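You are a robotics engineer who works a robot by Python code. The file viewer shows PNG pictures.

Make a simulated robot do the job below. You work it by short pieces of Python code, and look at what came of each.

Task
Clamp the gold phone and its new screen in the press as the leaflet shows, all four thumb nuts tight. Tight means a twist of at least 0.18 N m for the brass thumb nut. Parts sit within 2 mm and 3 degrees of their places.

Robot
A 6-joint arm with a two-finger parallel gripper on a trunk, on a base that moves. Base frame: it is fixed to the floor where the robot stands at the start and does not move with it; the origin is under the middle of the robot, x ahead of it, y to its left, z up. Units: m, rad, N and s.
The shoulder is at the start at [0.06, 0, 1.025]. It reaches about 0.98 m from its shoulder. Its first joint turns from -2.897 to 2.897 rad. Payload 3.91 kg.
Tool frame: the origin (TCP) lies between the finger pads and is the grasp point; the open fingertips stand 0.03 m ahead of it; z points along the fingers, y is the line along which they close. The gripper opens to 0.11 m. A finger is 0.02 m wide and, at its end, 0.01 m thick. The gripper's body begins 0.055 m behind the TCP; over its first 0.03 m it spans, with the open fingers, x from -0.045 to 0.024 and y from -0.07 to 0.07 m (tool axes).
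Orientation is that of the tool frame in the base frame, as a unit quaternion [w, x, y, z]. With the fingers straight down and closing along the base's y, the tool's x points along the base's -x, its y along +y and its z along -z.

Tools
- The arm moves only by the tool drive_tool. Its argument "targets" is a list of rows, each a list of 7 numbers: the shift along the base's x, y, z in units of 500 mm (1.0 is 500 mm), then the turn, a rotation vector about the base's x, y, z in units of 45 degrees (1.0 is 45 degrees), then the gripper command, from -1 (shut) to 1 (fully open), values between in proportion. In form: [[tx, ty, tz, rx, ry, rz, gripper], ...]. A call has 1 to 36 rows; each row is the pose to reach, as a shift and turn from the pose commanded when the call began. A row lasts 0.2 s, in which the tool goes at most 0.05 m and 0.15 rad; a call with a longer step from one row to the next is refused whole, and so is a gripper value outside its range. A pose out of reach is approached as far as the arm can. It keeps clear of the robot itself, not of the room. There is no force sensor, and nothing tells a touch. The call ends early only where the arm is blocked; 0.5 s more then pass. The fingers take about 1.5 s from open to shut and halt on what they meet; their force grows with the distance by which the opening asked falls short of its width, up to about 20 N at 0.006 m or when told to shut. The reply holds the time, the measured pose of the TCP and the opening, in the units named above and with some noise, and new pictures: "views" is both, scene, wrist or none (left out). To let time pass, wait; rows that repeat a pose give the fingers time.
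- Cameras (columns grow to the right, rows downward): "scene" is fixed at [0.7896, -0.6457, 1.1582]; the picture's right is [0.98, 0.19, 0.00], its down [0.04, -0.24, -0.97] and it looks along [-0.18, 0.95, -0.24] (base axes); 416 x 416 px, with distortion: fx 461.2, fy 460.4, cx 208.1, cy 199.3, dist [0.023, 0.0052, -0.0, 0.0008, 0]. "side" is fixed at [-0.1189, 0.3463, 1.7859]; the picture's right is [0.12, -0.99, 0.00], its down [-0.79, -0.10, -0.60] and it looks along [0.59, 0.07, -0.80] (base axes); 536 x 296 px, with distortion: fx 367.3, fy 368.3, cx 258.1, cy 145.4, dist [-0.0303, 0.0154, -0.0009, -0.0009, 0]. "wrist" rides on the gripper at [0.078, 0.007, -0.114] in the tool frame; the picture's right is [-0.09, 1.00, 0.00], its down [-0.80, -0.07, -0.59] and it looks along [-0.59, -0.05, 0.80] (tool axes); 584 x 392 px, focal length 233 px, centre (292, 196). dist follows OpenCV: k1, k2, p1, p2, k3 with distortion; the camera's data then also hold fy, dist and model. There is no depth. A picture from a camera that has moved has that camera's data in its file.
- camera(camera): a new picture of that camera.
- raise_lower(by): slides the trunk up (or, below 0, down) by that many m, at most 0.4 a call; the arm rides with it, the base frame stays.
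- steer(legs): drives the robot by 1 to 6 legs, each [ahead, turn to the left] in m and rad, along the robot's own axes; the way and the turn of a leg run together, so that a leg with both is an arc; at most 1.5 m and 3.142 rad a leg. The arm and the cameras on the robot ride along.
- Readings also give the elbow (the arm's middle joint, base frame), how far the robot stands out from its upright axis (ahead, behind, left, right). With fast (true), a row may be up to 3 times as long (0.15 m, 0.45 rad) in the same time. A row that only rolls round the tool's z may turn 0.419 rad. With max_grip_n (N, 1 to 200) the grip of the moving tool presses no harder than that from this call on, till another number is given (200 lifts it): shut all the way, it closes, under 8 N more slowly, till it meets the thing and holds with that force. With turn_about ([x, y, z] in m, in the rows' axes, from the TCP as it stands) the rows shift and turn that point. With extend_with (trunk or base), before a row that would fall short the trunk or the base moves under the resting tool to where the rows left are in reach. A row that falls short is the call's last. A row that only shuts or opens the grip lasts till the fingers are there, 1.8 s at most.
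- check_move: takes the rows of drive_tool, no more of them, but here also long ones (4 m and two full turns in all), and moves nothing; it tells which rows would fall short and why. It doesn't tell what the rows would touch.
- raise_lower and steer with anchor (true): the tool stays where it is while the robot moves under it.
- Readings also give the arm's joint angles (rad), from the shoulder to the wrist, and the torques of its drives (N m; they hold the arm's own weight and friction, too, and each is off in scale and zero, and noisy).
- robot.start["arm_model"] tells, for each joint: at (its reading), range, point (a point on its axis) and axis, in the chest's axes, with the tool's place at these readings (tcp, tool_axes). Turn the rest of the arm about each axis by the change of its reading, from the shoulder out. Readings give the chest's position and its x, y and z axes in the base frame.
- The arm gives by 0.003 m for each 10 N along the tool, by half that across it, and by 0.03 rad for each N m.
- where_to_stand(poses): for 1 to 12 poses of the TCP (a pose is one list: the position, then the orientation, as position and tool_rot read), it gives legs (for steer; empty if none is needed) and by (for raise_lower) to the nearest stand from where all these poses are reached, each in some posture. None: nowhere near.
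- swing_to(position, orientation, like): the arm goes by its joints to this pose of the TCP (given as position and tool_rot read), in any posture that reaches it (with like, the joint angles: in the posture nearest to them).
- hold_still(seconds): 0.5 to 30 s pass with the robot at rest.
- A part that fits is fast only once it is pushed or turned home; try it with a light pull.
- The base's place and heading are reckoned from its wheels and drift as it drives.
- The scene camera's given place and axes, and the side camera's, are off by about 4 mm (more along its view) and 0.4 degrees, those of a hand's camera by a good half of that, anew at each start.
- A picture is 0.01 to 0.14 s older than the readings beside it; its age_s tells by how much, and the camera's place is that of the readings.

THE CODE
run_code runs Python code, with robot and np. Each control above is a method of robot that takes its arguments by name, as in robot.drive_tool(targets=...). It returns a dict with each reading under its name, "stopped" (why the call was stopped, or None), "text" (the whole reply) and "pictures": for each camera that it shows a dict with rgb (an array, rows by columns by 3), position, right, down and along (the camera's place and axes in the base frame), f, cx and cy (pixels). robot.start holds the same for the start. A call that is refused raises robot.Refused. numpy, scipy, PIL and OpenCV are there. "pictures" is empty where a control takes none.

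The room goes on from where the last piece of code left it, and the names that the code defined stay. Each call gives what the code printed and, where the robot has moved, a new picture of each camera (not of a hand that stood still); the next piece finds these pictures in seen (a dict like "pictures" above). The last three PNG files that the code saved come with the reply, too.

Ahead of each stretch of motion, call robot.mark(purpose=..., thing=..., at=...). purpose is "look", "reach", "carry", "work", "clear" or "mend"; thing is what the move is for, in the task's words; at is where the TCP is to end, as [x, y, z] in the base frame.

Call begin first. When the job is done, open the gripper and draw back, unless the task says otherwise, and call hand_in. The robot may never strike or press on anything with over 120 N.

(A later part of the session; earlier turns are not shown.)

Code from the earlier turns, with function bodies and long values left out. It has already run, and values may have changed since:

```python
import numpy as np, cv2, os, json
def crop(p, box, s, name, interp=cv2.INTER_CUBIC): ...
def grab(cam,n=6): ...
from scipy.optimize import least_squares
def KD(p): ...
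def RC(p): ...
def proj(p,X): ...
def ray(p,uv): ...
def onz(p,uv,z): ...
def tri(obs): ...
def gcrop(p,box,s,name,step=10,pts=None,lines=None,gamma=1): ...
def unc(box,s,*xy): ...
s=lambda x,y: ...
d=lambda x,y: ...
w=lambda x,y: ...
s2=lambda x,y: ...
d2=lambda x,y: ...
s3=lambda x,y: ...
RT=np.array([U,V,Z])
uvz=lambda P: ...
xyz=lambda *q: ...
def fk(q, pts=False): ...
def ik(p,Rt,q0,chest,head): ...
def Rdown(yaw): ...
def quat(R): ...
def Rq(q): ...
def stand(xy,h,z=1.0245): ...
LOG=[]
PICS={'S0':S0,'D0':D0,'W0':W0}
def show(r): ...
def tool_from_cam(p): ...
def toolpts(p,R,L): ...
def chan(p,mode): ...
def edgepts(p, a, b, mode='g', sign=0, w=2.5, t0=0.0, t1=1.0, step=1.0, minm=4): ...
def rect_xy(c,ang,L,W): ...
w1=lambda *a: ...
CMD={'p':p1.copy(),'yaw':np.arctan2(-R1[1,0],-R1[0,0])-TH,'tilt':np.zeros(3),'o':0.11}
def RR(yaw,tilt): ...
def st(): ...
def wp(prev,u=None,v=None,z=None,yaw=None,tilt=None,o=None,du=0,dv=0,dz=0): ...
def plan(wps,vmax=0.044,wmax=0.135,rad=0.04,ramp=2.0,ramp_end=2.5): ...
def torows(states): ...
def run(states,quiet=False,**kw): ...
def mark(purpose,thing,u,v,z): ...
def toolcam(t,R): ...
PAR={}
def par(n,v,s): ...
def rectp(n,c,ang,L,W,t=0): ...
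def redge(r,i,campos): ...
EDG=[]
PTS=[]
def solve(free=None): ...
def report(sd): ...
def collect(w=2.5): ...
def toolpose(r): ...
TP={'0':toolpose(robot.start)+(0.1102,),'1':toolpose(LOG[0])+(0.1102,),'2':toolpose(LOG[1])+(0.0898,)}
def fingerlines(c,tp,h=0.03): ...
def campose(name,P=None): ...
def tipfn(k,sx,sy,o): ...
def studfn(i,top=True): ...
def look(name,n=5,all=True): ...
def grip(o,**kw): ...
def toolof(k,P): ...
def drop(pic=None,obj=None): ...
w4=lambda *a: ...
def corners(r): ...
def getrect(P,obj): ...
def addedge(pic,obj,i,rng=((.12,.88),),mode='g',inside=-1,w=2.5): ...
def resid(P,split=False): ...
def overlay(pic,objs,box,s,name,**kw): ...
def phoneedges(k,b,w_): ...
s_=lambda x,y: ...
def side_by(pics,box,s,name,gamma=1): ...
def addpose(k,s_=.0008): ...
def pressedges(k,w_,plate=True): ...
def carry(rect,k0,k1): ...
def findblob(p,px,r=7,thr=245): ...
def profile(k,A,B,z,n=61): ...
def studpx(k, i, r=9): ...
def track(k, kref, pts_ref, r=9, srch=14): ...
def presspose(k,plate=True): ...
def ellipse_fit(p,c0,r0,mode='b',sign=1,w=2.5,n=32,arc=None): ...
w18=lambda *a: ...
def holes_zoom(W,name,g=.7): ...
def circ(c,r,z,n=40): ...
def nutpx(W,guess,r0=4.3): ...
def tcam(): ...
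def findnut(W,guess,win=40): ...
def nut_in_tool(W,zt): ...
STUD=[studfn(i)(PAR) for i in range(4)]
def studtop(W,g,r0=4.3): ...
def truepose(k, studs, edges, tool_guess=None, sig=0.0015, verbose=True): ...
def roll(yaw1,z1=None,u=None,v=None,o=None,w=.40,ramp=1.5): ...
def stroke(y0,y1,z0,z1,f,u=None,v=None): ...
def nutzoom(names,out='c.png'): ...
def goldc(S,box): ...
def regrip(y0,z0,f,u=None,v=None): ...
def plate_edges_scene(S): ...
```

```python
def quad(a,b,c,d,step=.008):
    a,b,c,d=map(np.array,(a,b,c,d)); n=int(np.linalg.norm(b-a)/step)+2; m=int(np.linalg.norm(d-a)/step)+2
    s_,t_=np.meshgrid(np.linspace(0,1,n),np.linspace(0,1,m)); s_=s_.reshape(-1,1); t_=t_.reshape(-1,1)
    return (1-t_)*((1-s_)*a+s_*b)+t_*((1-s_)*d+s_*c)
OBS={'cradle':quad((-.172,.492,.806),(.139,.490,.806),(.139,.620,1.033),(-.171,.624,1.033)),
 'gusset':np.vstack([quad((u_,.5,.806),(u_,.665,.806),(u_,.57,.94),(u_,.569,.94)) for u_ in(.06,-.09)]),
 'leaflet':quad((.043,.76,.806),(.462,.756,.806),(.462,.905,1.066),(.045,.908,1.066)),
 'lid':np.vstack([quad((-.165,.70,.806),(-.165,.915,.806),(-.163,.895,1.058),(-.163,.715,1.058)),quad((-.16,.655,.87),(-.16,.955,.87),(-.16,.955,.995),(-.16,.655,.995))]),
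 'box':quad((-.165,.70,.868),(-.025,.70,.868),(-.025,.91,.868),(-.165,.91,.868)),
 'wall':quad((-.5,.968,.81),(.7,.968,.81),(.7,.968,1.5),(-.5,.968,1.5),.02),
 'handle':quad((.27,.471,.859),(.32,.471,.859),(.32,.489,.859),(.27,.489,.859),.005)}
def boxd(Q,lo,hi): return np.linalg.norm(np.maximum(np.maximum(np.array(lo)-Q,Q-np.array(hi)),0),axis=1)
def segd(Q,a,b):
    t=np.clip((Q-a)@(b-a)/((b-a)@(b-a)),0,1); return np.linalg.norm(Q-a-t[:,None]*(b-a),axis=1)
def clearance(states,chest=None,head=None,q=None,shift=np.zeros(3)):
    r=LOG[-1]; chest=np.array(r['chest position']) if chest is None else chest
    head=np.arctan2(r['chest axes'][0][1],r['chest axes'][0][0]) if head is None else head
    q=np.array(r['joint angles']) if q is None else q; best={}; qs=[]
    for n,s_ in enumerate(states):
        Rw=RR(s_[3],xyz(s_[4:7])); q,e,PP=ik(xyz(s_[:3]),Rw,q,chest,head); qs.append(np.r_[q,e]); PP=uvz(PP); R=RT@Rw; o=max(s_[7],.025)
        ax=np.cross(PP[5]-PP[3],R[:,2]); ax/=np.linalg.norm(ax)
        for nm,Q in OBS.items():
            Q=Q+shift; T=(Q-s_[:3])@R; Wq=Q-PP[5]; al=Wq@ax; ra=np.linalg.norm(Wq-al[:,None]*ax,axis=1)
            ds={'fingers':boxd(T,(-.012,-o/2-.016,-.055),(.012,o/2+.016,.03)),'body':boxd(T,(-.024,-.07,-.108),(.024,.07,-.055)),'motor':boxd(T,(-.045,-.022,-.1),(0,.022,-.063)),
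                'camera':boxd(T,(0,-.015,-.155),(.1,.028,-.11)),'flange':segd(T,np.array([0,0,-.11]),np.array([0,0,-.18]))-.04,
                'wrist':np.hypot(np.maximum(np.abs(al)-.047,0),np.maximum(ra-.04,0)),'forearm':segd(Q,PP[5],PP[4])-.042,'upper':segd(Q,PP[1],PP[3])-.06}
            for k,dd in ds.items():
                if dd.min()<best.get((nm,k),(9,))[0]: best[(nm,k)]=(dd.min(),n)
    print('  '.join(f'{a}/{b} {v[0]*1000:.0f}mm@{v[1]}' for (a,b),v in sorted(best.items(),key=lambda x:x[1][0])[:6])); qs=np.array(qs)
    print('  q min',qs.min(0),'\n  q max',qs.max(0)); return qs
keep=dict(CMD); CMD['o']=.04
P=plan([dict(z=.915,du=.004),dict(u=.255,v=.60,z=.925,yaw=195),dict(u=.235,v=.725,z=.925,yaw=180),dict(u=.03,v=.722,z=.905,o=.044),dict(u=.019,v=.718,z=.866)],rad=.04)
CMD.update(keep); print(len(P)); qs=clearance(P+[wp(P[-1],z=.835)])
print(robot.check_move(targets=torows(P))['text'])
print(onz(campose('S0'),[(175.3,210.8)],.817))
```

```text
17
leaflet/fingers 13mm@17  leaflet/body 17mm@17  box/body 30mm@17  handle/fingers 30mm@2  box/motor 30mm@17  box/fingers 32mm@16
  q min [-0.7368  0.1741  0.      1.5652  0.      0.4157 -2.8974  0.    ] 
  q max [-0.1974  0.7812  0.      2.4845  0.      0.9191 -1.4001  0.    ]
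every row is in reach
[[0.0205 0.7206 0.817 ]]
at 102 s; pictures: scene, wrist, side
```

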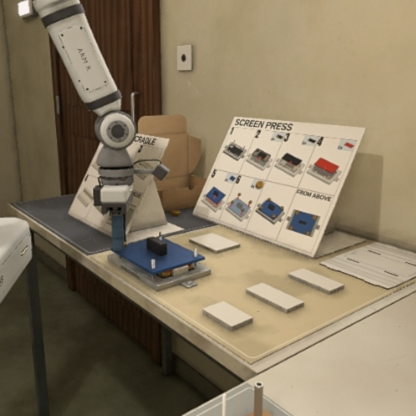

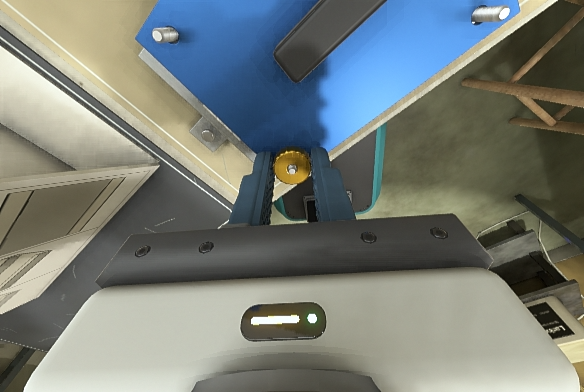

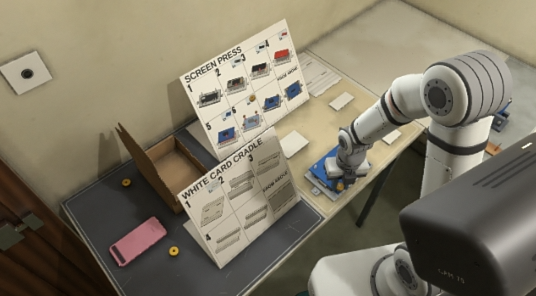

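```python
mark('clear','thumb nut',.233,.433,.915)
run([wp(st(),o=.04)],quiet=True); print(LOG[-1]['opening'])
if LOG[-1]['opening']<.032: run([st()],quiet=True)
mark('reach','thumb nut',.019,.718,.866)
P=plan([dict(z=.915,du=.002),dict(u=.255,v=.60,z=.925,yaw=210),dict(u=.235,v=.725,z=.925,yaw=200),dict(u=.03,v=.722,z=.905,o=.042),dict(u=.019,v=.718,z=.866)],rad=.04)
qs=clearance(P+[wp(P[-1],z=.835)])
run(P); W35=look('35'); addpose('35',.001)
t=nut_in_tool(W35,LOG[-1]['position'][2]-.816)
gcrop(W35,(200,70,380,230),6,'a.png',pts=proj(tcam(),[0,0,.05]))
gcrop(PICS['S35'],(100,170,220,290),9,'b.png',gamma=.7)
```

```text
0.04
box/fingers 20mm@14  box/body 22mm@15  leaflet/fingers 25mm@15  gusset/fingers 28mm@15  handle/fingers 29mm@2  leaflet/body 29mm@15
  q min [-0.7371  0.1717  0.      1.5594  0.      0.4177 -2.8959  0.    ] 
  q max [-0.2009  0.781   0.      2.485   0.      0.9239 -1.7489  0.    ]
t 106.4 pos [0.4785, 0.535, 0.8668] uvz [0.0177 0.7175 0.8668] open 0.0418 stopped None
  yaw(table) 199.89 z-axis(uv) [0.0035 0.002 ] q [-0.74, 0.726, 0.0, 1.602, -0.003, 0.81, -1.744] tau [0.3, -33.44, 0.23, -9.5, 0.03, 0.01, 0.04]
  cmd [0.019 0.718 0.866] 200.0
cam-tool - reported mm [0.1 0.1 0.4] rot mrad [-2.8  2.1  2.7] reported - cmd mm [-1.3 -0.5  0.8]
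code54:11: RuntimeWarning: Mean of empty slice.
  g=hole.mean(0); r0=np.sqrt(len(hole)/np.pi)
numpy/_core/_methods.py:136: RuntimeWarning: invalid value encountered in divide
  ret = um.true_divide(
nut px [nan nan] in tool mm [nan nan nan] hole d nan
at 106 s; pictures: scene, wrist, side, a.png, b.png
```

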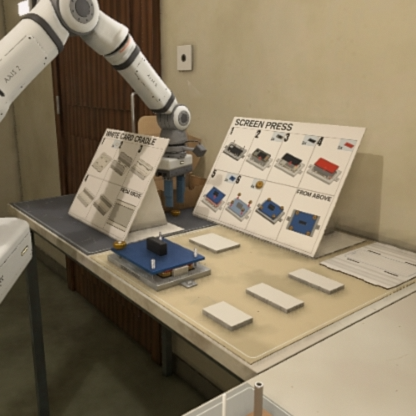

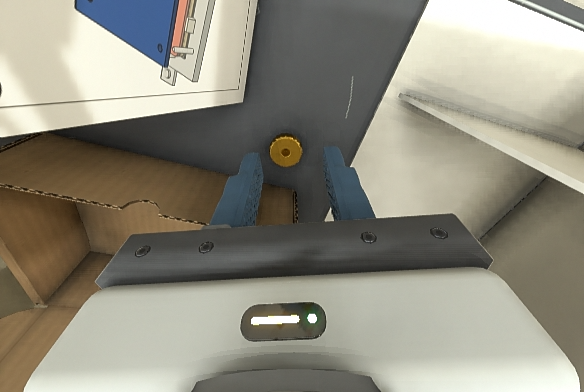

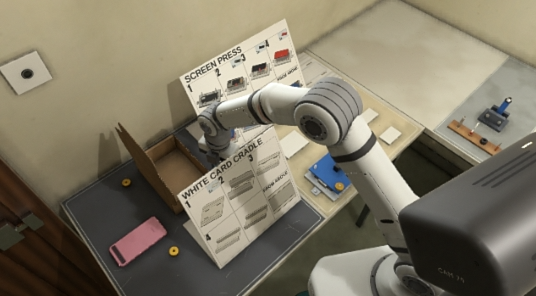

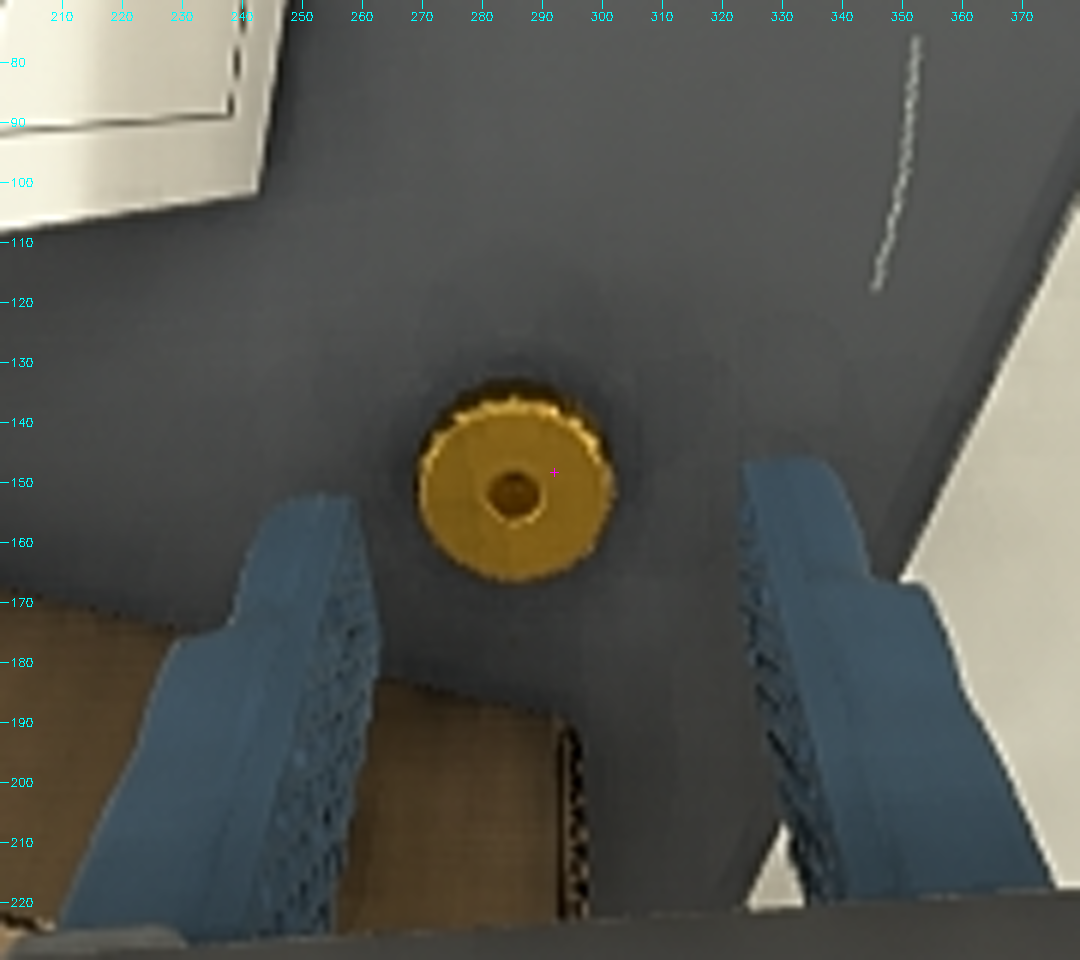

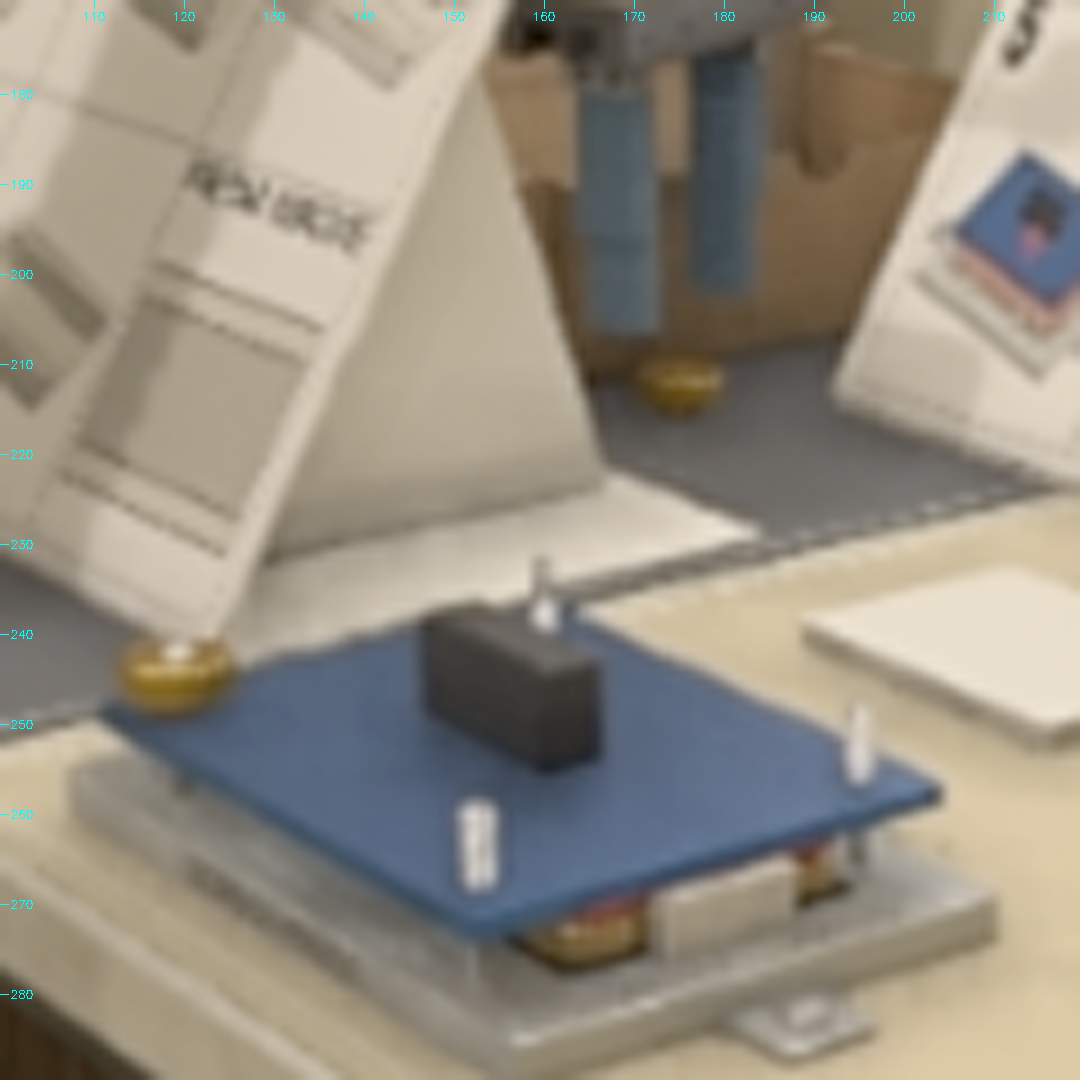

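```python
def nut_at(k,guess,zt,r0=4.3):
    W=PICS['W'+k]; cc,ax,pts=nutpx(W,guess,r0); tc=tcam(); t=onz(tc,cc,zt)[0]
    rim=ellipse_fit(W,cc,r0*3.6,mode='rb',sign=-1,w=2.5,arc=(-10,190))[2]; Q=onz(tc,rim,zt)[:,:2]
    f=least_squares(lambda x:np.linalg.norm(Q-x[:2],axis=1)-x[2],[t[0],t[1],.012],loss='soft_l1',f_scale=.0002).x
    print('hole px',cc.round(2),'tool mm',(t*1000).round(2),'rim fit',(f*1000).round(2))
    return t
def tool2tab(t): return (RT@RR(CMD['yaw'],CMD['tilt']))@np.array(t)
t=nut_at('35',(285.3,151.8),.8668-.816); dv_=tool2tab([t[0],t[1],0]); print('shift',dv_,'-> cmd',st()[:3]+dv_)
c=campose('W35'); print('nut',onz(c,(285.3,151.8),.816),'box foot',onz(c,[(263,182),(293,189),(200,168)],.8045),'box top',onz(c,[(100,198),(200,224)],.868),'leaflet corner',onz(c,(243,101),.806),'foot',onz(c,[(350,166),(400,60)],.806))
```

```text
hole px [285.22 151.96] tool mm [-2.95 -5.5  50.8 ] rim fit [-2.99 -5.41 12.48]
shift [-0.0047  0.0042  0.    ] -> cmd [0.0143 0.7222 0.866 ]
nut [[0.0133 0.7218 0.816 ]] box foot [[-0.0261  0.7331  0.8045]
 [-0.0266  0.7049  0.8045]
 [-0.0259  0.7886  0.8045]] box top [[-0.021   0.8285  0.868 ]
 [-0.0275  0.7689  0.868 ]] leaflet corner [[0.0395 0.7599 0.806 ]] foot [[0.01   0.6642 0.806 ]
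 [0.0915 0.6639 0.806 ]]
at 106 s; pictures: none, as the robot has not moved
```

```python
mark('reach','thumb nut',.0143,.7222,.8352)
run(plan([dict(u=.0143,v=.7222,z=.85,o=.038),dict(z=.8352)],vmax=.013,rad=.006))
W36=look('36',all=False)
t=nut_at('36',(292,168),LOG[-1]['position'][2]-.816,4.8)
gcrop(W36,(240,120,340,220),8,'a.png',pts=proj(tcam(),[0,0,.0195]))
if abs(t[0])<.0012 and abs(t[1])<.003: grip(0.0,max_grip_n=15)
```

```text
t 107.7 pos [0.4772, 0.5415, 0.8357] uvz [0.0124 0.7217 0.8357] open 0.0384 stopped None
  yaw(table) 199.89 z-axis(uv) [ 0.0027 -0.0007] q [-0.747, 0.785, 0.0, 1.59, -0.003, 0.768, -1.737] tau [0.39, -34.1, 0.16, -8.6, 0.03, -0.11, 0.04]
  cmd [0.0143 0.7222 0.8352] 200.0
cam-tool - reported mm [ 0.4 -0.4  0.3] rot mrad [0.3 0.7 2.9] reported - cmd mm [-1.9 -0.5  0.5]
hole px [291.49 166.06] tool mm [ 1.56 -0.2  19.7 ] rim fit [ 1.39 -0.15 12.19]
at 108 s; pictures: scene, wrist, side, a.png
```

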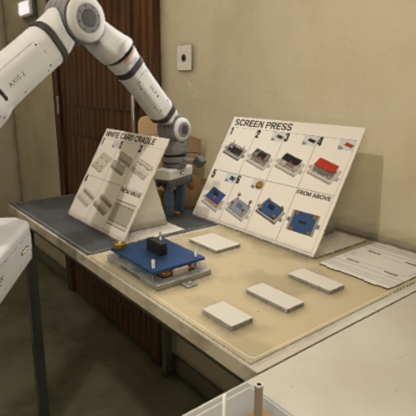

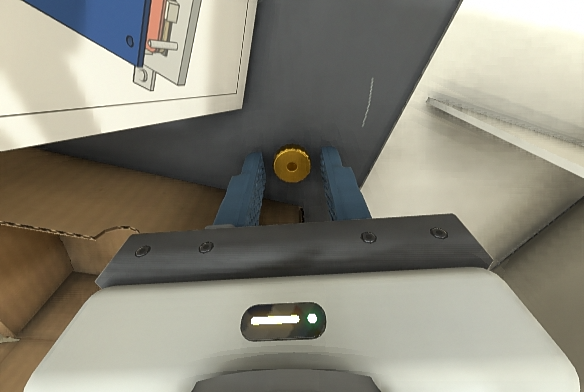

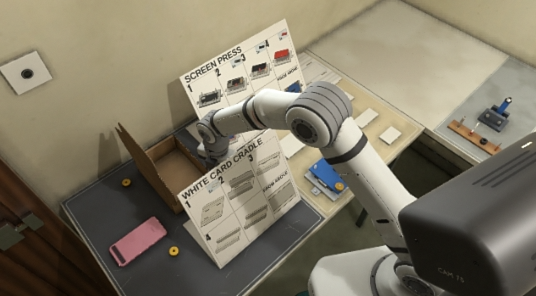

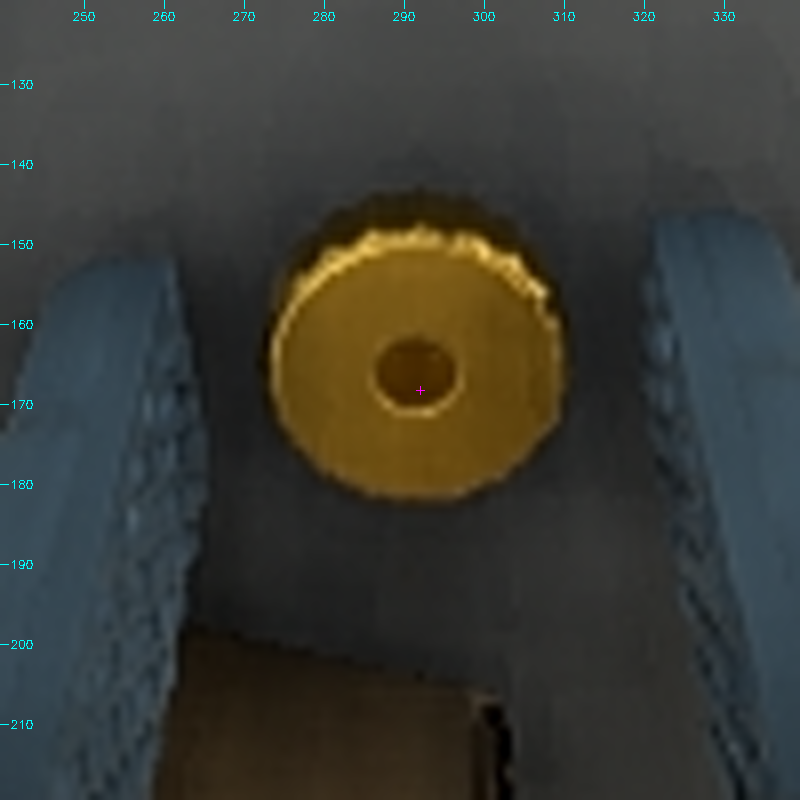

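```python
dv_=tool2tab([.0013,0,0]); a=wp(st(),du=dv_[0],dv=dv_[1],o=.033)
run([a,wp(a,o=0.0)],max_grip_n=15)
C_=STUD[2]
mark('carry','thumb nut',C_[0],C_[1],.8865)
P=plan([dict(z=.90,du=.006),dict(u=.25,v=.722,z=.915,yaw=205),dict(u=C_[0]-.0008,v=C_[1],z=.905,yaw=224),dict(z=.8865)],rad=.035,ramp_end=3)
qs=clearance(P); assert .023<LOG[-1]['opening']<.027
run(P); W37=look('37'); addpose('37',.0015)
t=nut_at('37',(292,168),.0195,4.8)
overlay('W37',['plt','base'],(100,60,480,240),3.6,'a.png')
gcrop(PICS['S37'],(160,215,225,275),14,'b.png',gamma=.7)
```

```text
t 108.8 pos [0.4792, 0.54, 0.8359] uvz [0.0149 0.7218 0.8359] open 0.0253 stopped None
  yaw(table) 199.89 z-axis(uv) [ 0.0027 -0.0007] q [-0.744, 0.787, 0.0, 1.585, -0.002, 0.77, -1.742] tau [0.59, -32.98, 0.16, -9.34, 0.11, -0.01, 0.0]
  cmd [0.0155 0.7226 0.8352] 200.0
box/fingers 20mm@0  leaflet/fingers 27mm@0  leaflet/body 32mm@0  box/body 32mm@0  cradle/body 34mm@4  box/motor 40mm@0
  q min [-0.7401  0.4331  0.      1.5683  0.      0.6248 -2.8842  0.    ] 
  q max [-0.0207  0.7738  0.      2.0628  0.      0.9037 -1.7459  0.    ]
t 112.3 pos [0.6134, 0.17, 0.8889] uvz [0.3569 0.527  0.8889] open 0.0253 stopped None
  yaw(table) -135.93 z-axis(uv) [0. 0.] q [-0.019, 0.445, 0.0, 2.063, 0.002, 0.635, -2.889] tau [0.6, -25.51, 0.19, -8.32, 0.11, -0.01, 0.04]
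  cmd [0.3561 0.5277 0.8865] 224.0
cam-tool - reported mm [-0.6 -2.4  2.1] rot mrad [-1.1 -0.   1.4] reported - cmd mm [ 0.9 -0.7  2.4]
hole px [291.88 170.05] tool mm [-1.34 -0.2  19.5 ] rim fit [-1.35 -0.16 12.22]
at 112 s; pictures: scene, wrist, side, a.png, b.png
```

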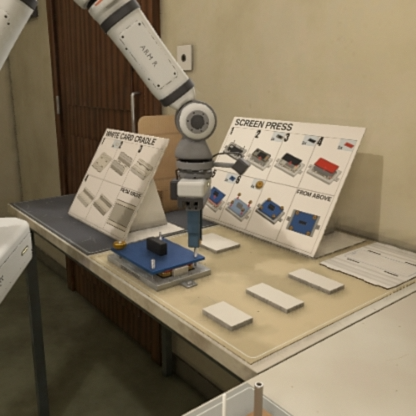

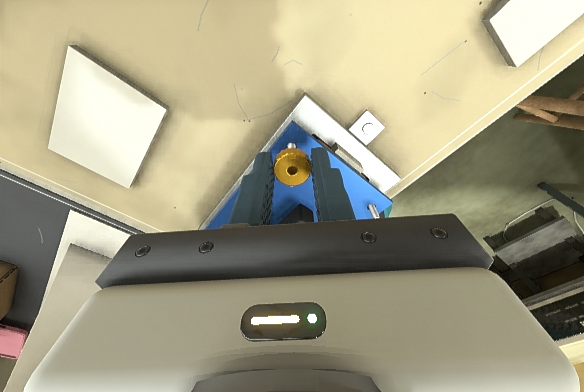

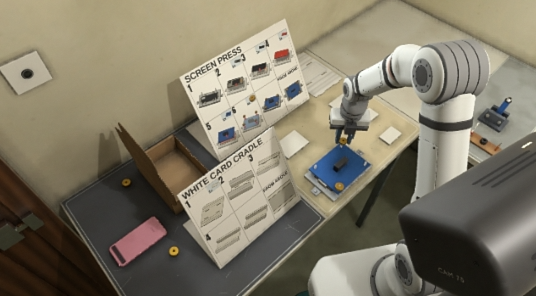

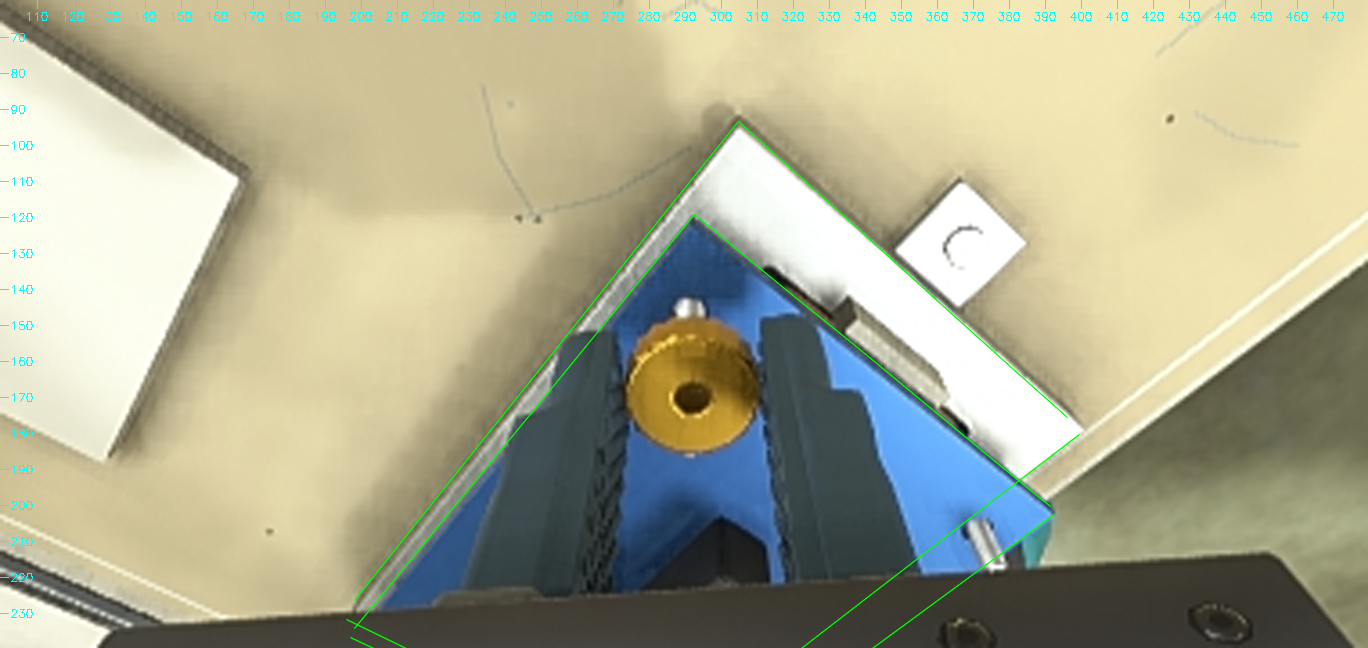

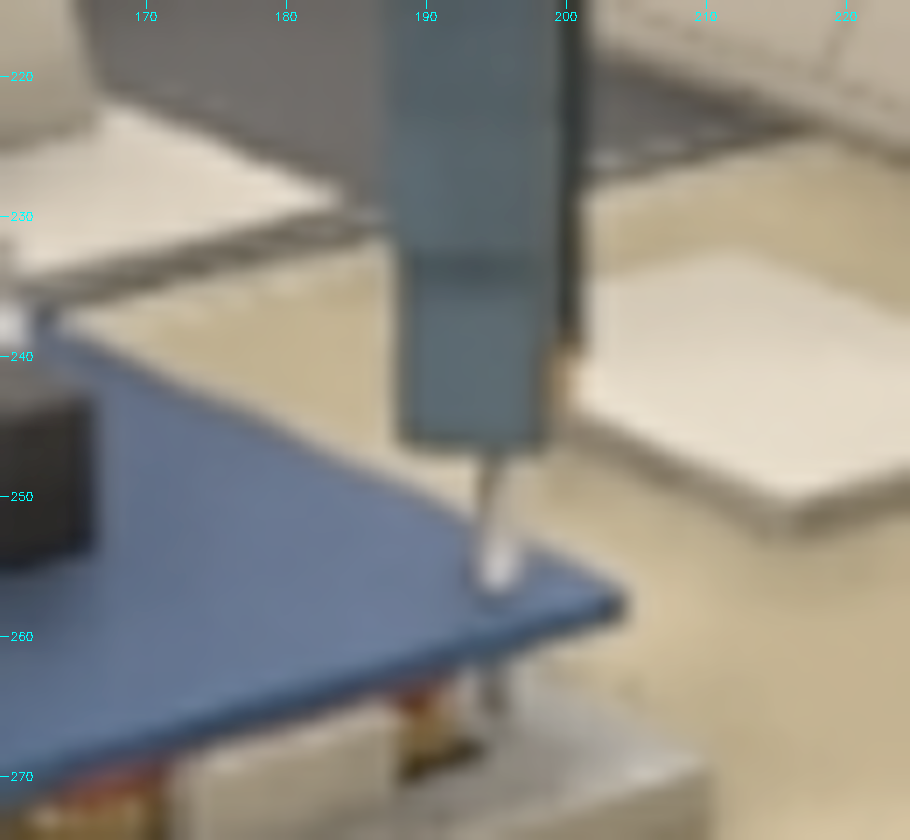

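```python
EC=[('plt',1,(.1,.97)),('plt',2,(.02,.18)),('plt',2,(.55,.85)),('base',1,(.62,.97))]
p,R=truepose('37',[],EC); sC=R.T@(STUD[2]-p); print('stud in tool mm',sC*1000,'z axis',R[:,2])
c=campose('W37')
gcrop(c,(270,125,315,165),22,'a.png',step=5,lines=[proj(c,circ(STUD[2],.003,.8349)),proj(c,circ(STUD[2],.00375,.8349)),proj(c,circ(STUD[2],.003,.845))],gamma=.8)
gcrop(c,(355,190,400,225),22,'b.png',step=5,lines=[proj(c,circ(STUD[1],.003,.8349)),proj(c,circ(STUD[1],.003,.845))],gamma=.8)
```

```text
true tool [0.3567 0.5267 0.8838] true-cmd mm [ 0.7 -1.  -2.7] res [-0.13, 0.07, -0.09, 0.14] []
stud in tool mm [ 0.8184 -0.6181 32.7693] z axis [-0.0006  0.0001 -1.    ]
at 112 s; pictures: a.png, b.png
```

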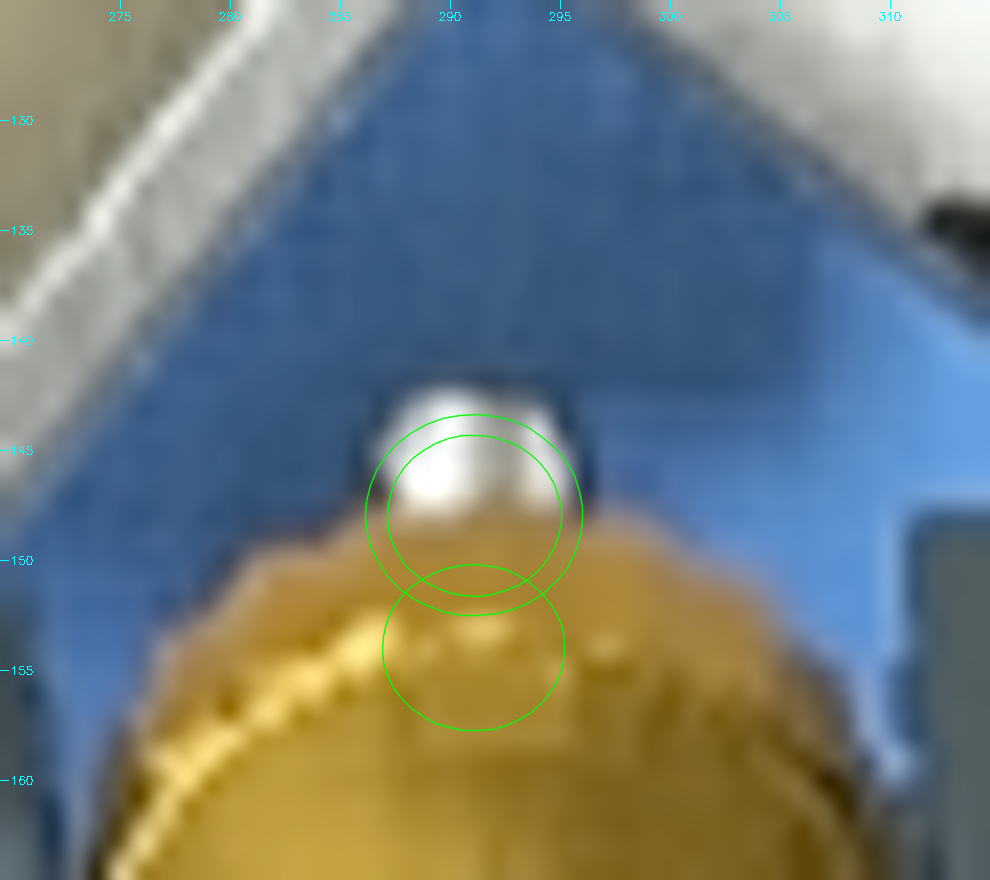

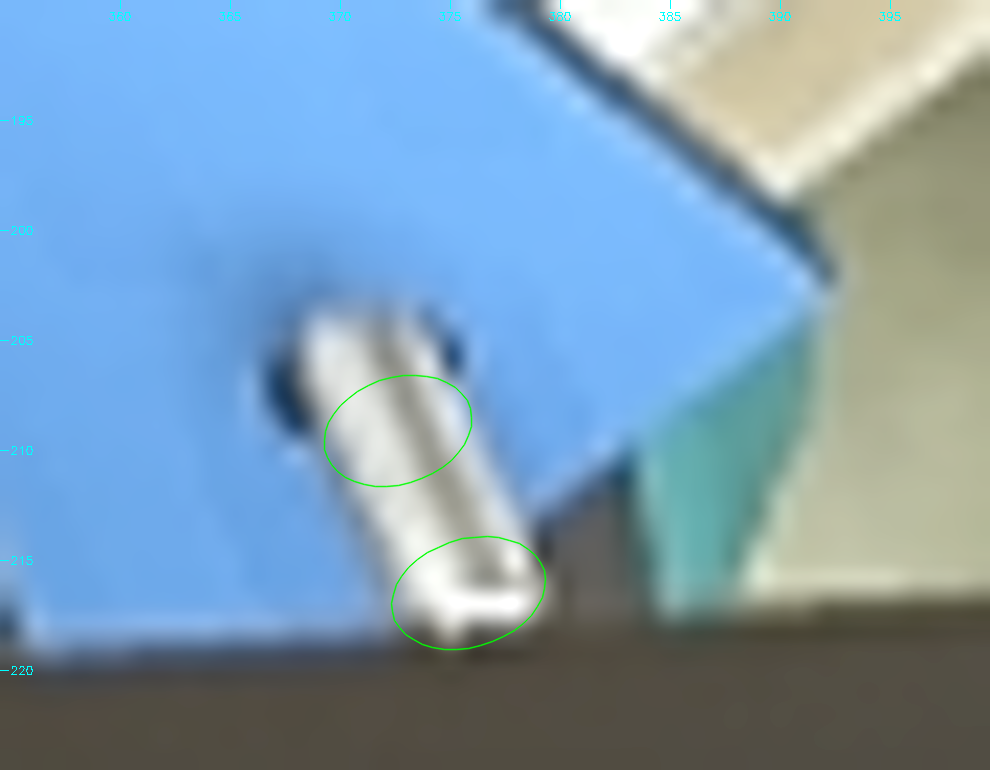

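```python
for o in('base','plt'):
    v=PAR[o].copy(); v[6]=0; par(o+'0',v,[1e-6]*7)
def holefn(i): return lambda P:np.r_[rect_xy(P['plt'][:2],P['plt'][3],2*P['stud'][0],2*P['stud'][1])[i],P['plt'][2]]
def cornerfn(o,i): return lambda P:corners(P[o])[i]
def fitpose(k,pts,edges,sig=(.0015,.0015,.0012),guess=None):
    par('e'+k,[0]*6,list(sig)+[.0025]*3); PTS[:]=[p_ for p_ in PTS if p_[0]!='W'+k]; drop('W'+k)
    if guess is not None: PAR['e'+k][:3]=guess-TP[k][0]
    for fn,px,sg in pts: PTS.append(('W'+k,fn,np.array(px,float),sg))
    if pts: solve(['e'+k])
    for w_ in (2.5,1.3):
        drop('W'+k)
        for o,i,rg,md,ins in edges: addedge('W'+k,o,i,(rg,),w=w_,mode=md,inside=ins)
        solve(['e'+k])
    p,R=toolof(k,PAR); rs=resid(PAR,True)
    print('true tool',p,'true-cmd mm',((p-st()[:3])*1000).round(1),'res',[round(float(r.mean()),2) for e,r in zip(EDG,rs) if e['pic']=='W'+k],[r.round(1).tolist() for e,r in zip(PTS,rs[len(EDG):]) if e[0]=='W'+k])
    return p,R
p,R=fitpose('37',[(holefn(2),(291.2,146.0),.4),(holefn(1),(371.0,206.6),.4),(cornerfn('plt',1),(392.2,202.7),.5)],
  [('base0',1,(.62,.97),'b',1),('base0',1,(.03,.35),'b',1),('base0',2,(.02,.15),'b',1),('plt0',1,(.03,.2),'b',1),('plt0',2,(.55,.85),'rb',-1)])
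sC=R.T@(STUD[2]-p); print('stud in tool mm',sC*1000,'z axis',R[:,2])
c=campose('W37')
gcrop(c,(265,85,325,165),14,'a.png',step=5,lines=[proj(c,circ(STUD[2],.003,.8349)),proj(c,circ(STUD[2],.00375,.8349)),proj(c,corners(PAR['plt0'])[[1,2,3]]),proj(c,corners(PAR['base0'])[[1,2,3]])],gamma=.8)
```

```text
true tool [0.3559 0.526  0.8855] true-cmd mm [-0.1 -1.7 -1. ] res [0.22, 0.52, 0.21, -1.22, -0.35] [[-0.1, 0.0], [1.4, 0.4], [2.5, 0.1]]
stud in tool mm [ 1.9499 -0.564  34.4527] z axis [-0.0028 -0.0008 -1.    ]
at 112 s; pictures: a.png
```

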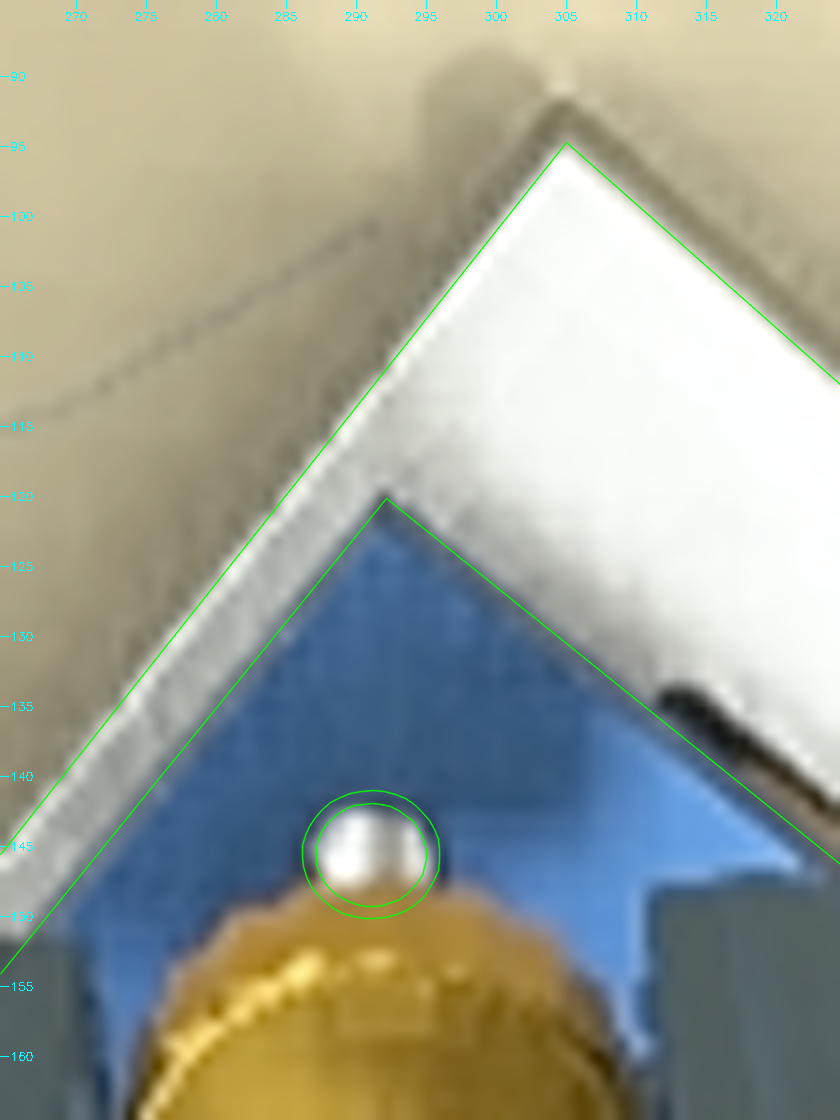

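```python
def tipcheck(k,p,o):
    # observed minus modelled place of the near finger's lower outer edge in the scene picture
    c=campose('S'+k); R=toolof(k,PAR)[1]; sg=1 if (c['position']-p)@R[:,1]>0 else -1
    a,b=proj(c,[p+R@[x,sg*(o/2+.008),.028] for x in(-.006,.006)])
    if a[0]>b[0]: a,b=b,a
    pts=edgepts(c,a,b,'r',sign=-1,w=3,step=.5,minm=2); m=pts.mean(0); dy=m[1]-np.interp(m[0],[a[0],b[0]],[a[1],b[1]])
    s_=np.diff(proj(c,[p,p-[0,0,.001]])[:,1])[0]; print(k,'tip seen lower by mm',round(dy/s_,2),len(pts))
tipcheck('24',toolof('24',PAR)[0],.0251); tipcheck('37',np.array([.3564,.5264,.8865]),.0253)
for z in(.8855,.8865,.8875): print(z,onz(tcam(),(291.2,145.8),z-.8349)*1000)
```

```text
24 tip seen lower by mm 0.49 13
37 tip seen lower by mm -1.5 13
0.8855 [[ 1.832  -0.4152 50.6   ]]
0.8865 [[ 1.3807 -0.4574 51.6   ]]
0.8875 [[ 0.9293 -0.4996 52.6   ]]
at 112 s; pictures: none, as the robot has not moved
```

```python
def slide_on(u,v,z_first,z_end,zoff=0.0):
    a=wp(st(),u=u,v=v); z0=a[2]
    r=run([wp(a,z=z0-.0005),wp(a,z=z0-.0025),wp(a,z=(z0-.0025+z_first)/2),wp(a,z=z_first)])
    if r['position'][2]-z_first>.0026+zoff: print('hangs'); return False
    run(plan([dict(z=z_end)],vmax=.004,ramp=1,ramp_end=1.5)); return True
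mark('carry','thumb nut',.3573,.5289,.869)
ok=slide_on(.3573,.5289,.878,.869)
W38=look('38')
side_by([PICS['W'+k] for k in ('37','38')],(262,120,322,190),10,'c.png',gamma=.7)
gcrop(PICS['S38'],(160,215,225,275),14,'b.png',gamma=.7)
```

```text
t 113.5 pos [0.6145, 0.1709, 0.879] uvz [0.3572 0.5284 0.879 ] open 0.0253 stopped None
  yaw(table) -135.93 z-axis(uv) [0. 0.] q [-0.017, 0.468, 0.0, 2.059, 0.002, 0.616, -2.889] tau [0.36, -24.69, 0.15, -7.64, 0.01, -0.12, 0.05]
  cmd [0.3573 0.5289 0.878 ] 224.0
t 114.4 pos [0.6146, 0.1705, 0.8718] uvz [0.3575 0.5282 0.8718] open 0.0254 stopped None
  yaw(table) -135.93 z-axis(uv) [-0.0013  0.0015] q [-0.019, 0.483, 0.0, 2.063, 0.002, 0.597, -2.89] tau [0.95, -22.79, 0.2, -7.53, 0.01, -0.32, -0.01]
  cmd [0.3573 0.5289 0.869 ] 224.0
cam-tool - reported mm [-0.4 -0.9  1. ] rot mrad [-3.4  1.1  3.2] reported - cmd mm [ 0.2 -0.7  2.8]
at 114 s; pictures: scene, wrist, side, c.png, b.png
```

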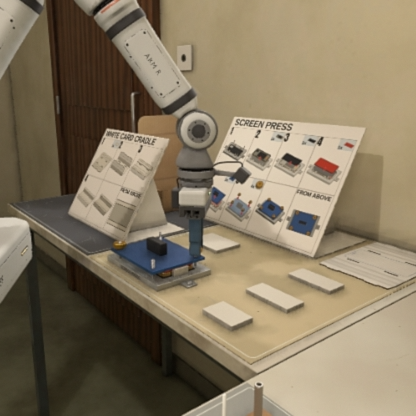

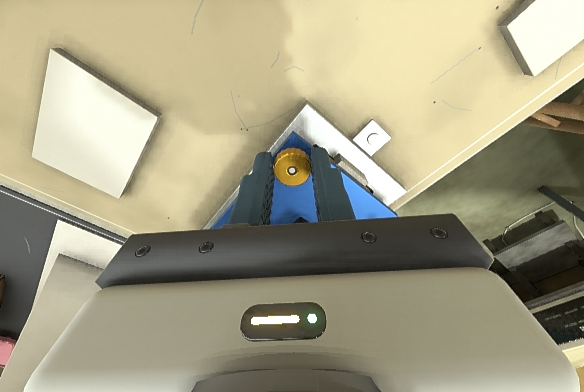

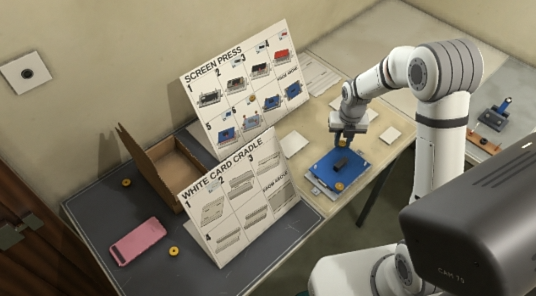

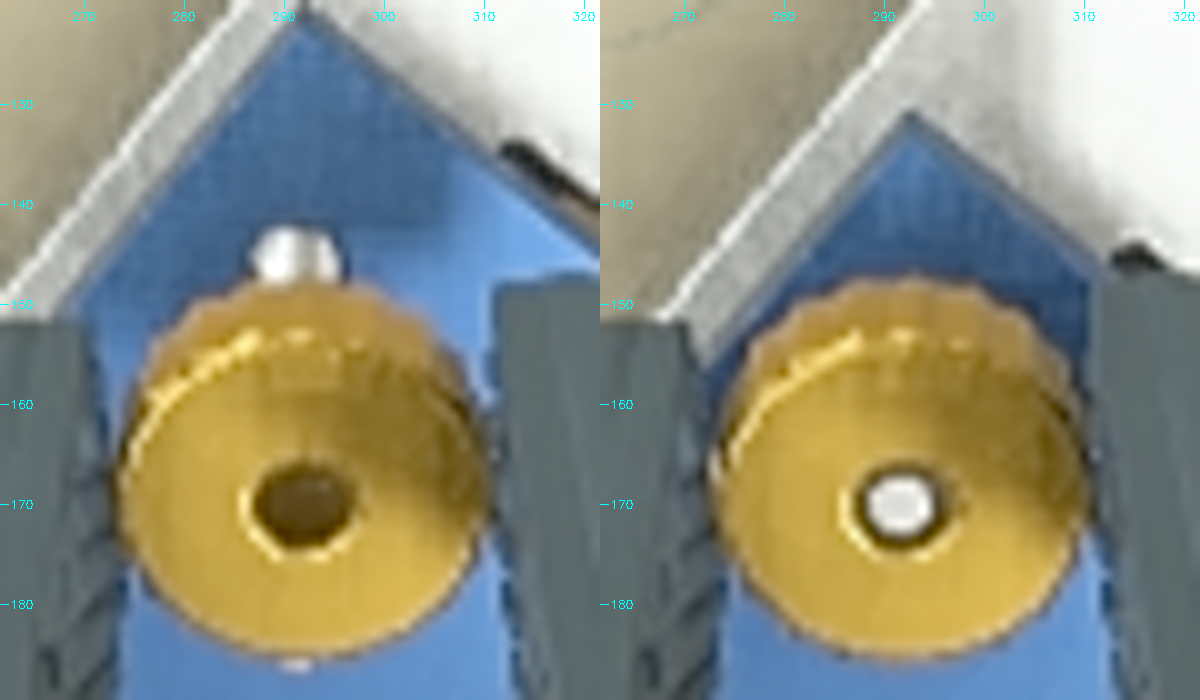

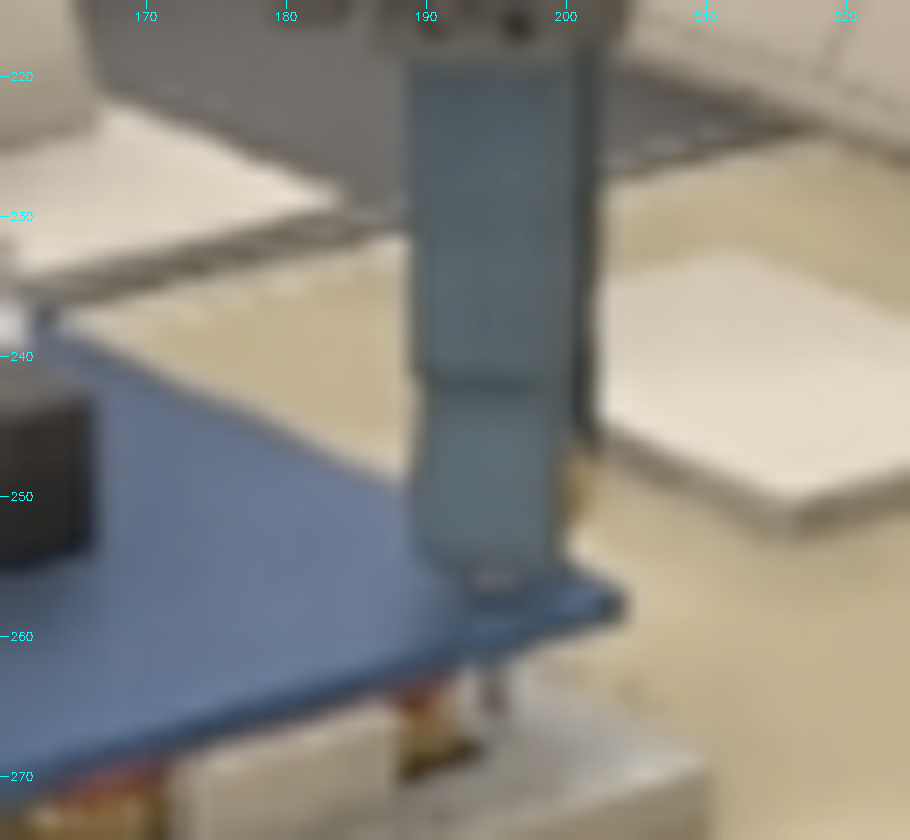

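```python
def roll_about(axis,off,yaw1,z1):
    S_=roll(yaw1,z1=z1)
    for s_ in S_:
        d_=(RT@RR(s_[3],xyz(s_[4:7])))@np.array([off[0],off[1],0]); s_[0]=axis[0]-d_[0]; s_[1]=axis[1]-d_[1]
    return S_
axC=(.3563,.5281)
mark('work','thumb nut',axC[0],axC[1],.868)
try: run(roll_about(axC,(-.0012,-.0001),-109,.8685))
except robot.Refused as e: print('refused',e); raise
look('39',all=False)
stroke(224,-109,.8695,.8685,7,u=axC[0],v=axC[1]); look('40',all=False)
stroke(224,-109,.8686,.8676,7); look('41')
print(plate_edges_scene(PICS['S41']))
side_by([PICS['W'+k] for k in ('38','39','40','41')],(277,155,307,189),12,'c.png',gamma=.8)
gcrop(PICS['S41'],(100,225,215,285),11,'b.png',gamma=.7)
```

```text
t 118.2 pos [0.6132, 0.1712, 0.8702] uvz [0.356  0.5278 0.8702] open 0.0252 stopped None
  yaw(table) -109.22 z-axis(uv) [0. 0.] q [-0.021, 0.485, 0.0, 2.065, 0.0, 0.592, 2.934] tau [0.87, -24.23, 0.24, -6.49, 0.1, -0.24, 0.03]
  cmd [0.3568 0.5292 0.8685] -109.0
cam-tool - reported mm [1.3 0.1 1.1] rot mrad [ 0.6 -2.1 -0.3] reported - cmd mm [-0.8 -1.4  1.7]
t 127.3 pos [0.613, 0.1712, 0.8685] uvz [0.3559 0.5277 0.8685] open 0.0255 stopped None
  yaw(table) -109.11 z-axis(uv) [-0.0011 -0.0017] q [-0.019, 0.487, 0.0, 2.068, 0.002, 0.59, 2.929] tau [0.57, -24.83, 0.22, -7.8, 0.07, -0.07, 0.06]
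  cmd [0.3563 0.5281 0.8685] -109.0
cam-tool - reported mm [0.9 0.3 1.3] rot mrad [-0.7  0.9 -2.2] reported - cmd mm [-0.4 -0.4  0. ]
t 136.3 pos [0.613, 0.1711, 0.8676] uvz [0.3559 0.5276 0.8676] open 0.0254 stopped None
  yaw(table) -109.11 z-axis(uv) [0. 0.] q [-0.021, 0.487, 0.0, 2.068, -0.002, 0.588, 2.93] tau [0.46, -25.76, 0.12, -7.37, 0.11, -0.18, 0.03]
  cmd [0.3563 0.5281 0.8676] -109.0
cam-tool - reported mm [ 1.1 -0.2  2.1] rot mrad [-2.8 -1.4  1.5] reported - cmd mm [-0.4 -0.5  0. ]
{'back': [240.91, 252.19], 'right': [270.89, 260.15], 'front': [260.3, 270.77]}
at 136 s; pictures: scene, wrist, side, c.png, b.png
```

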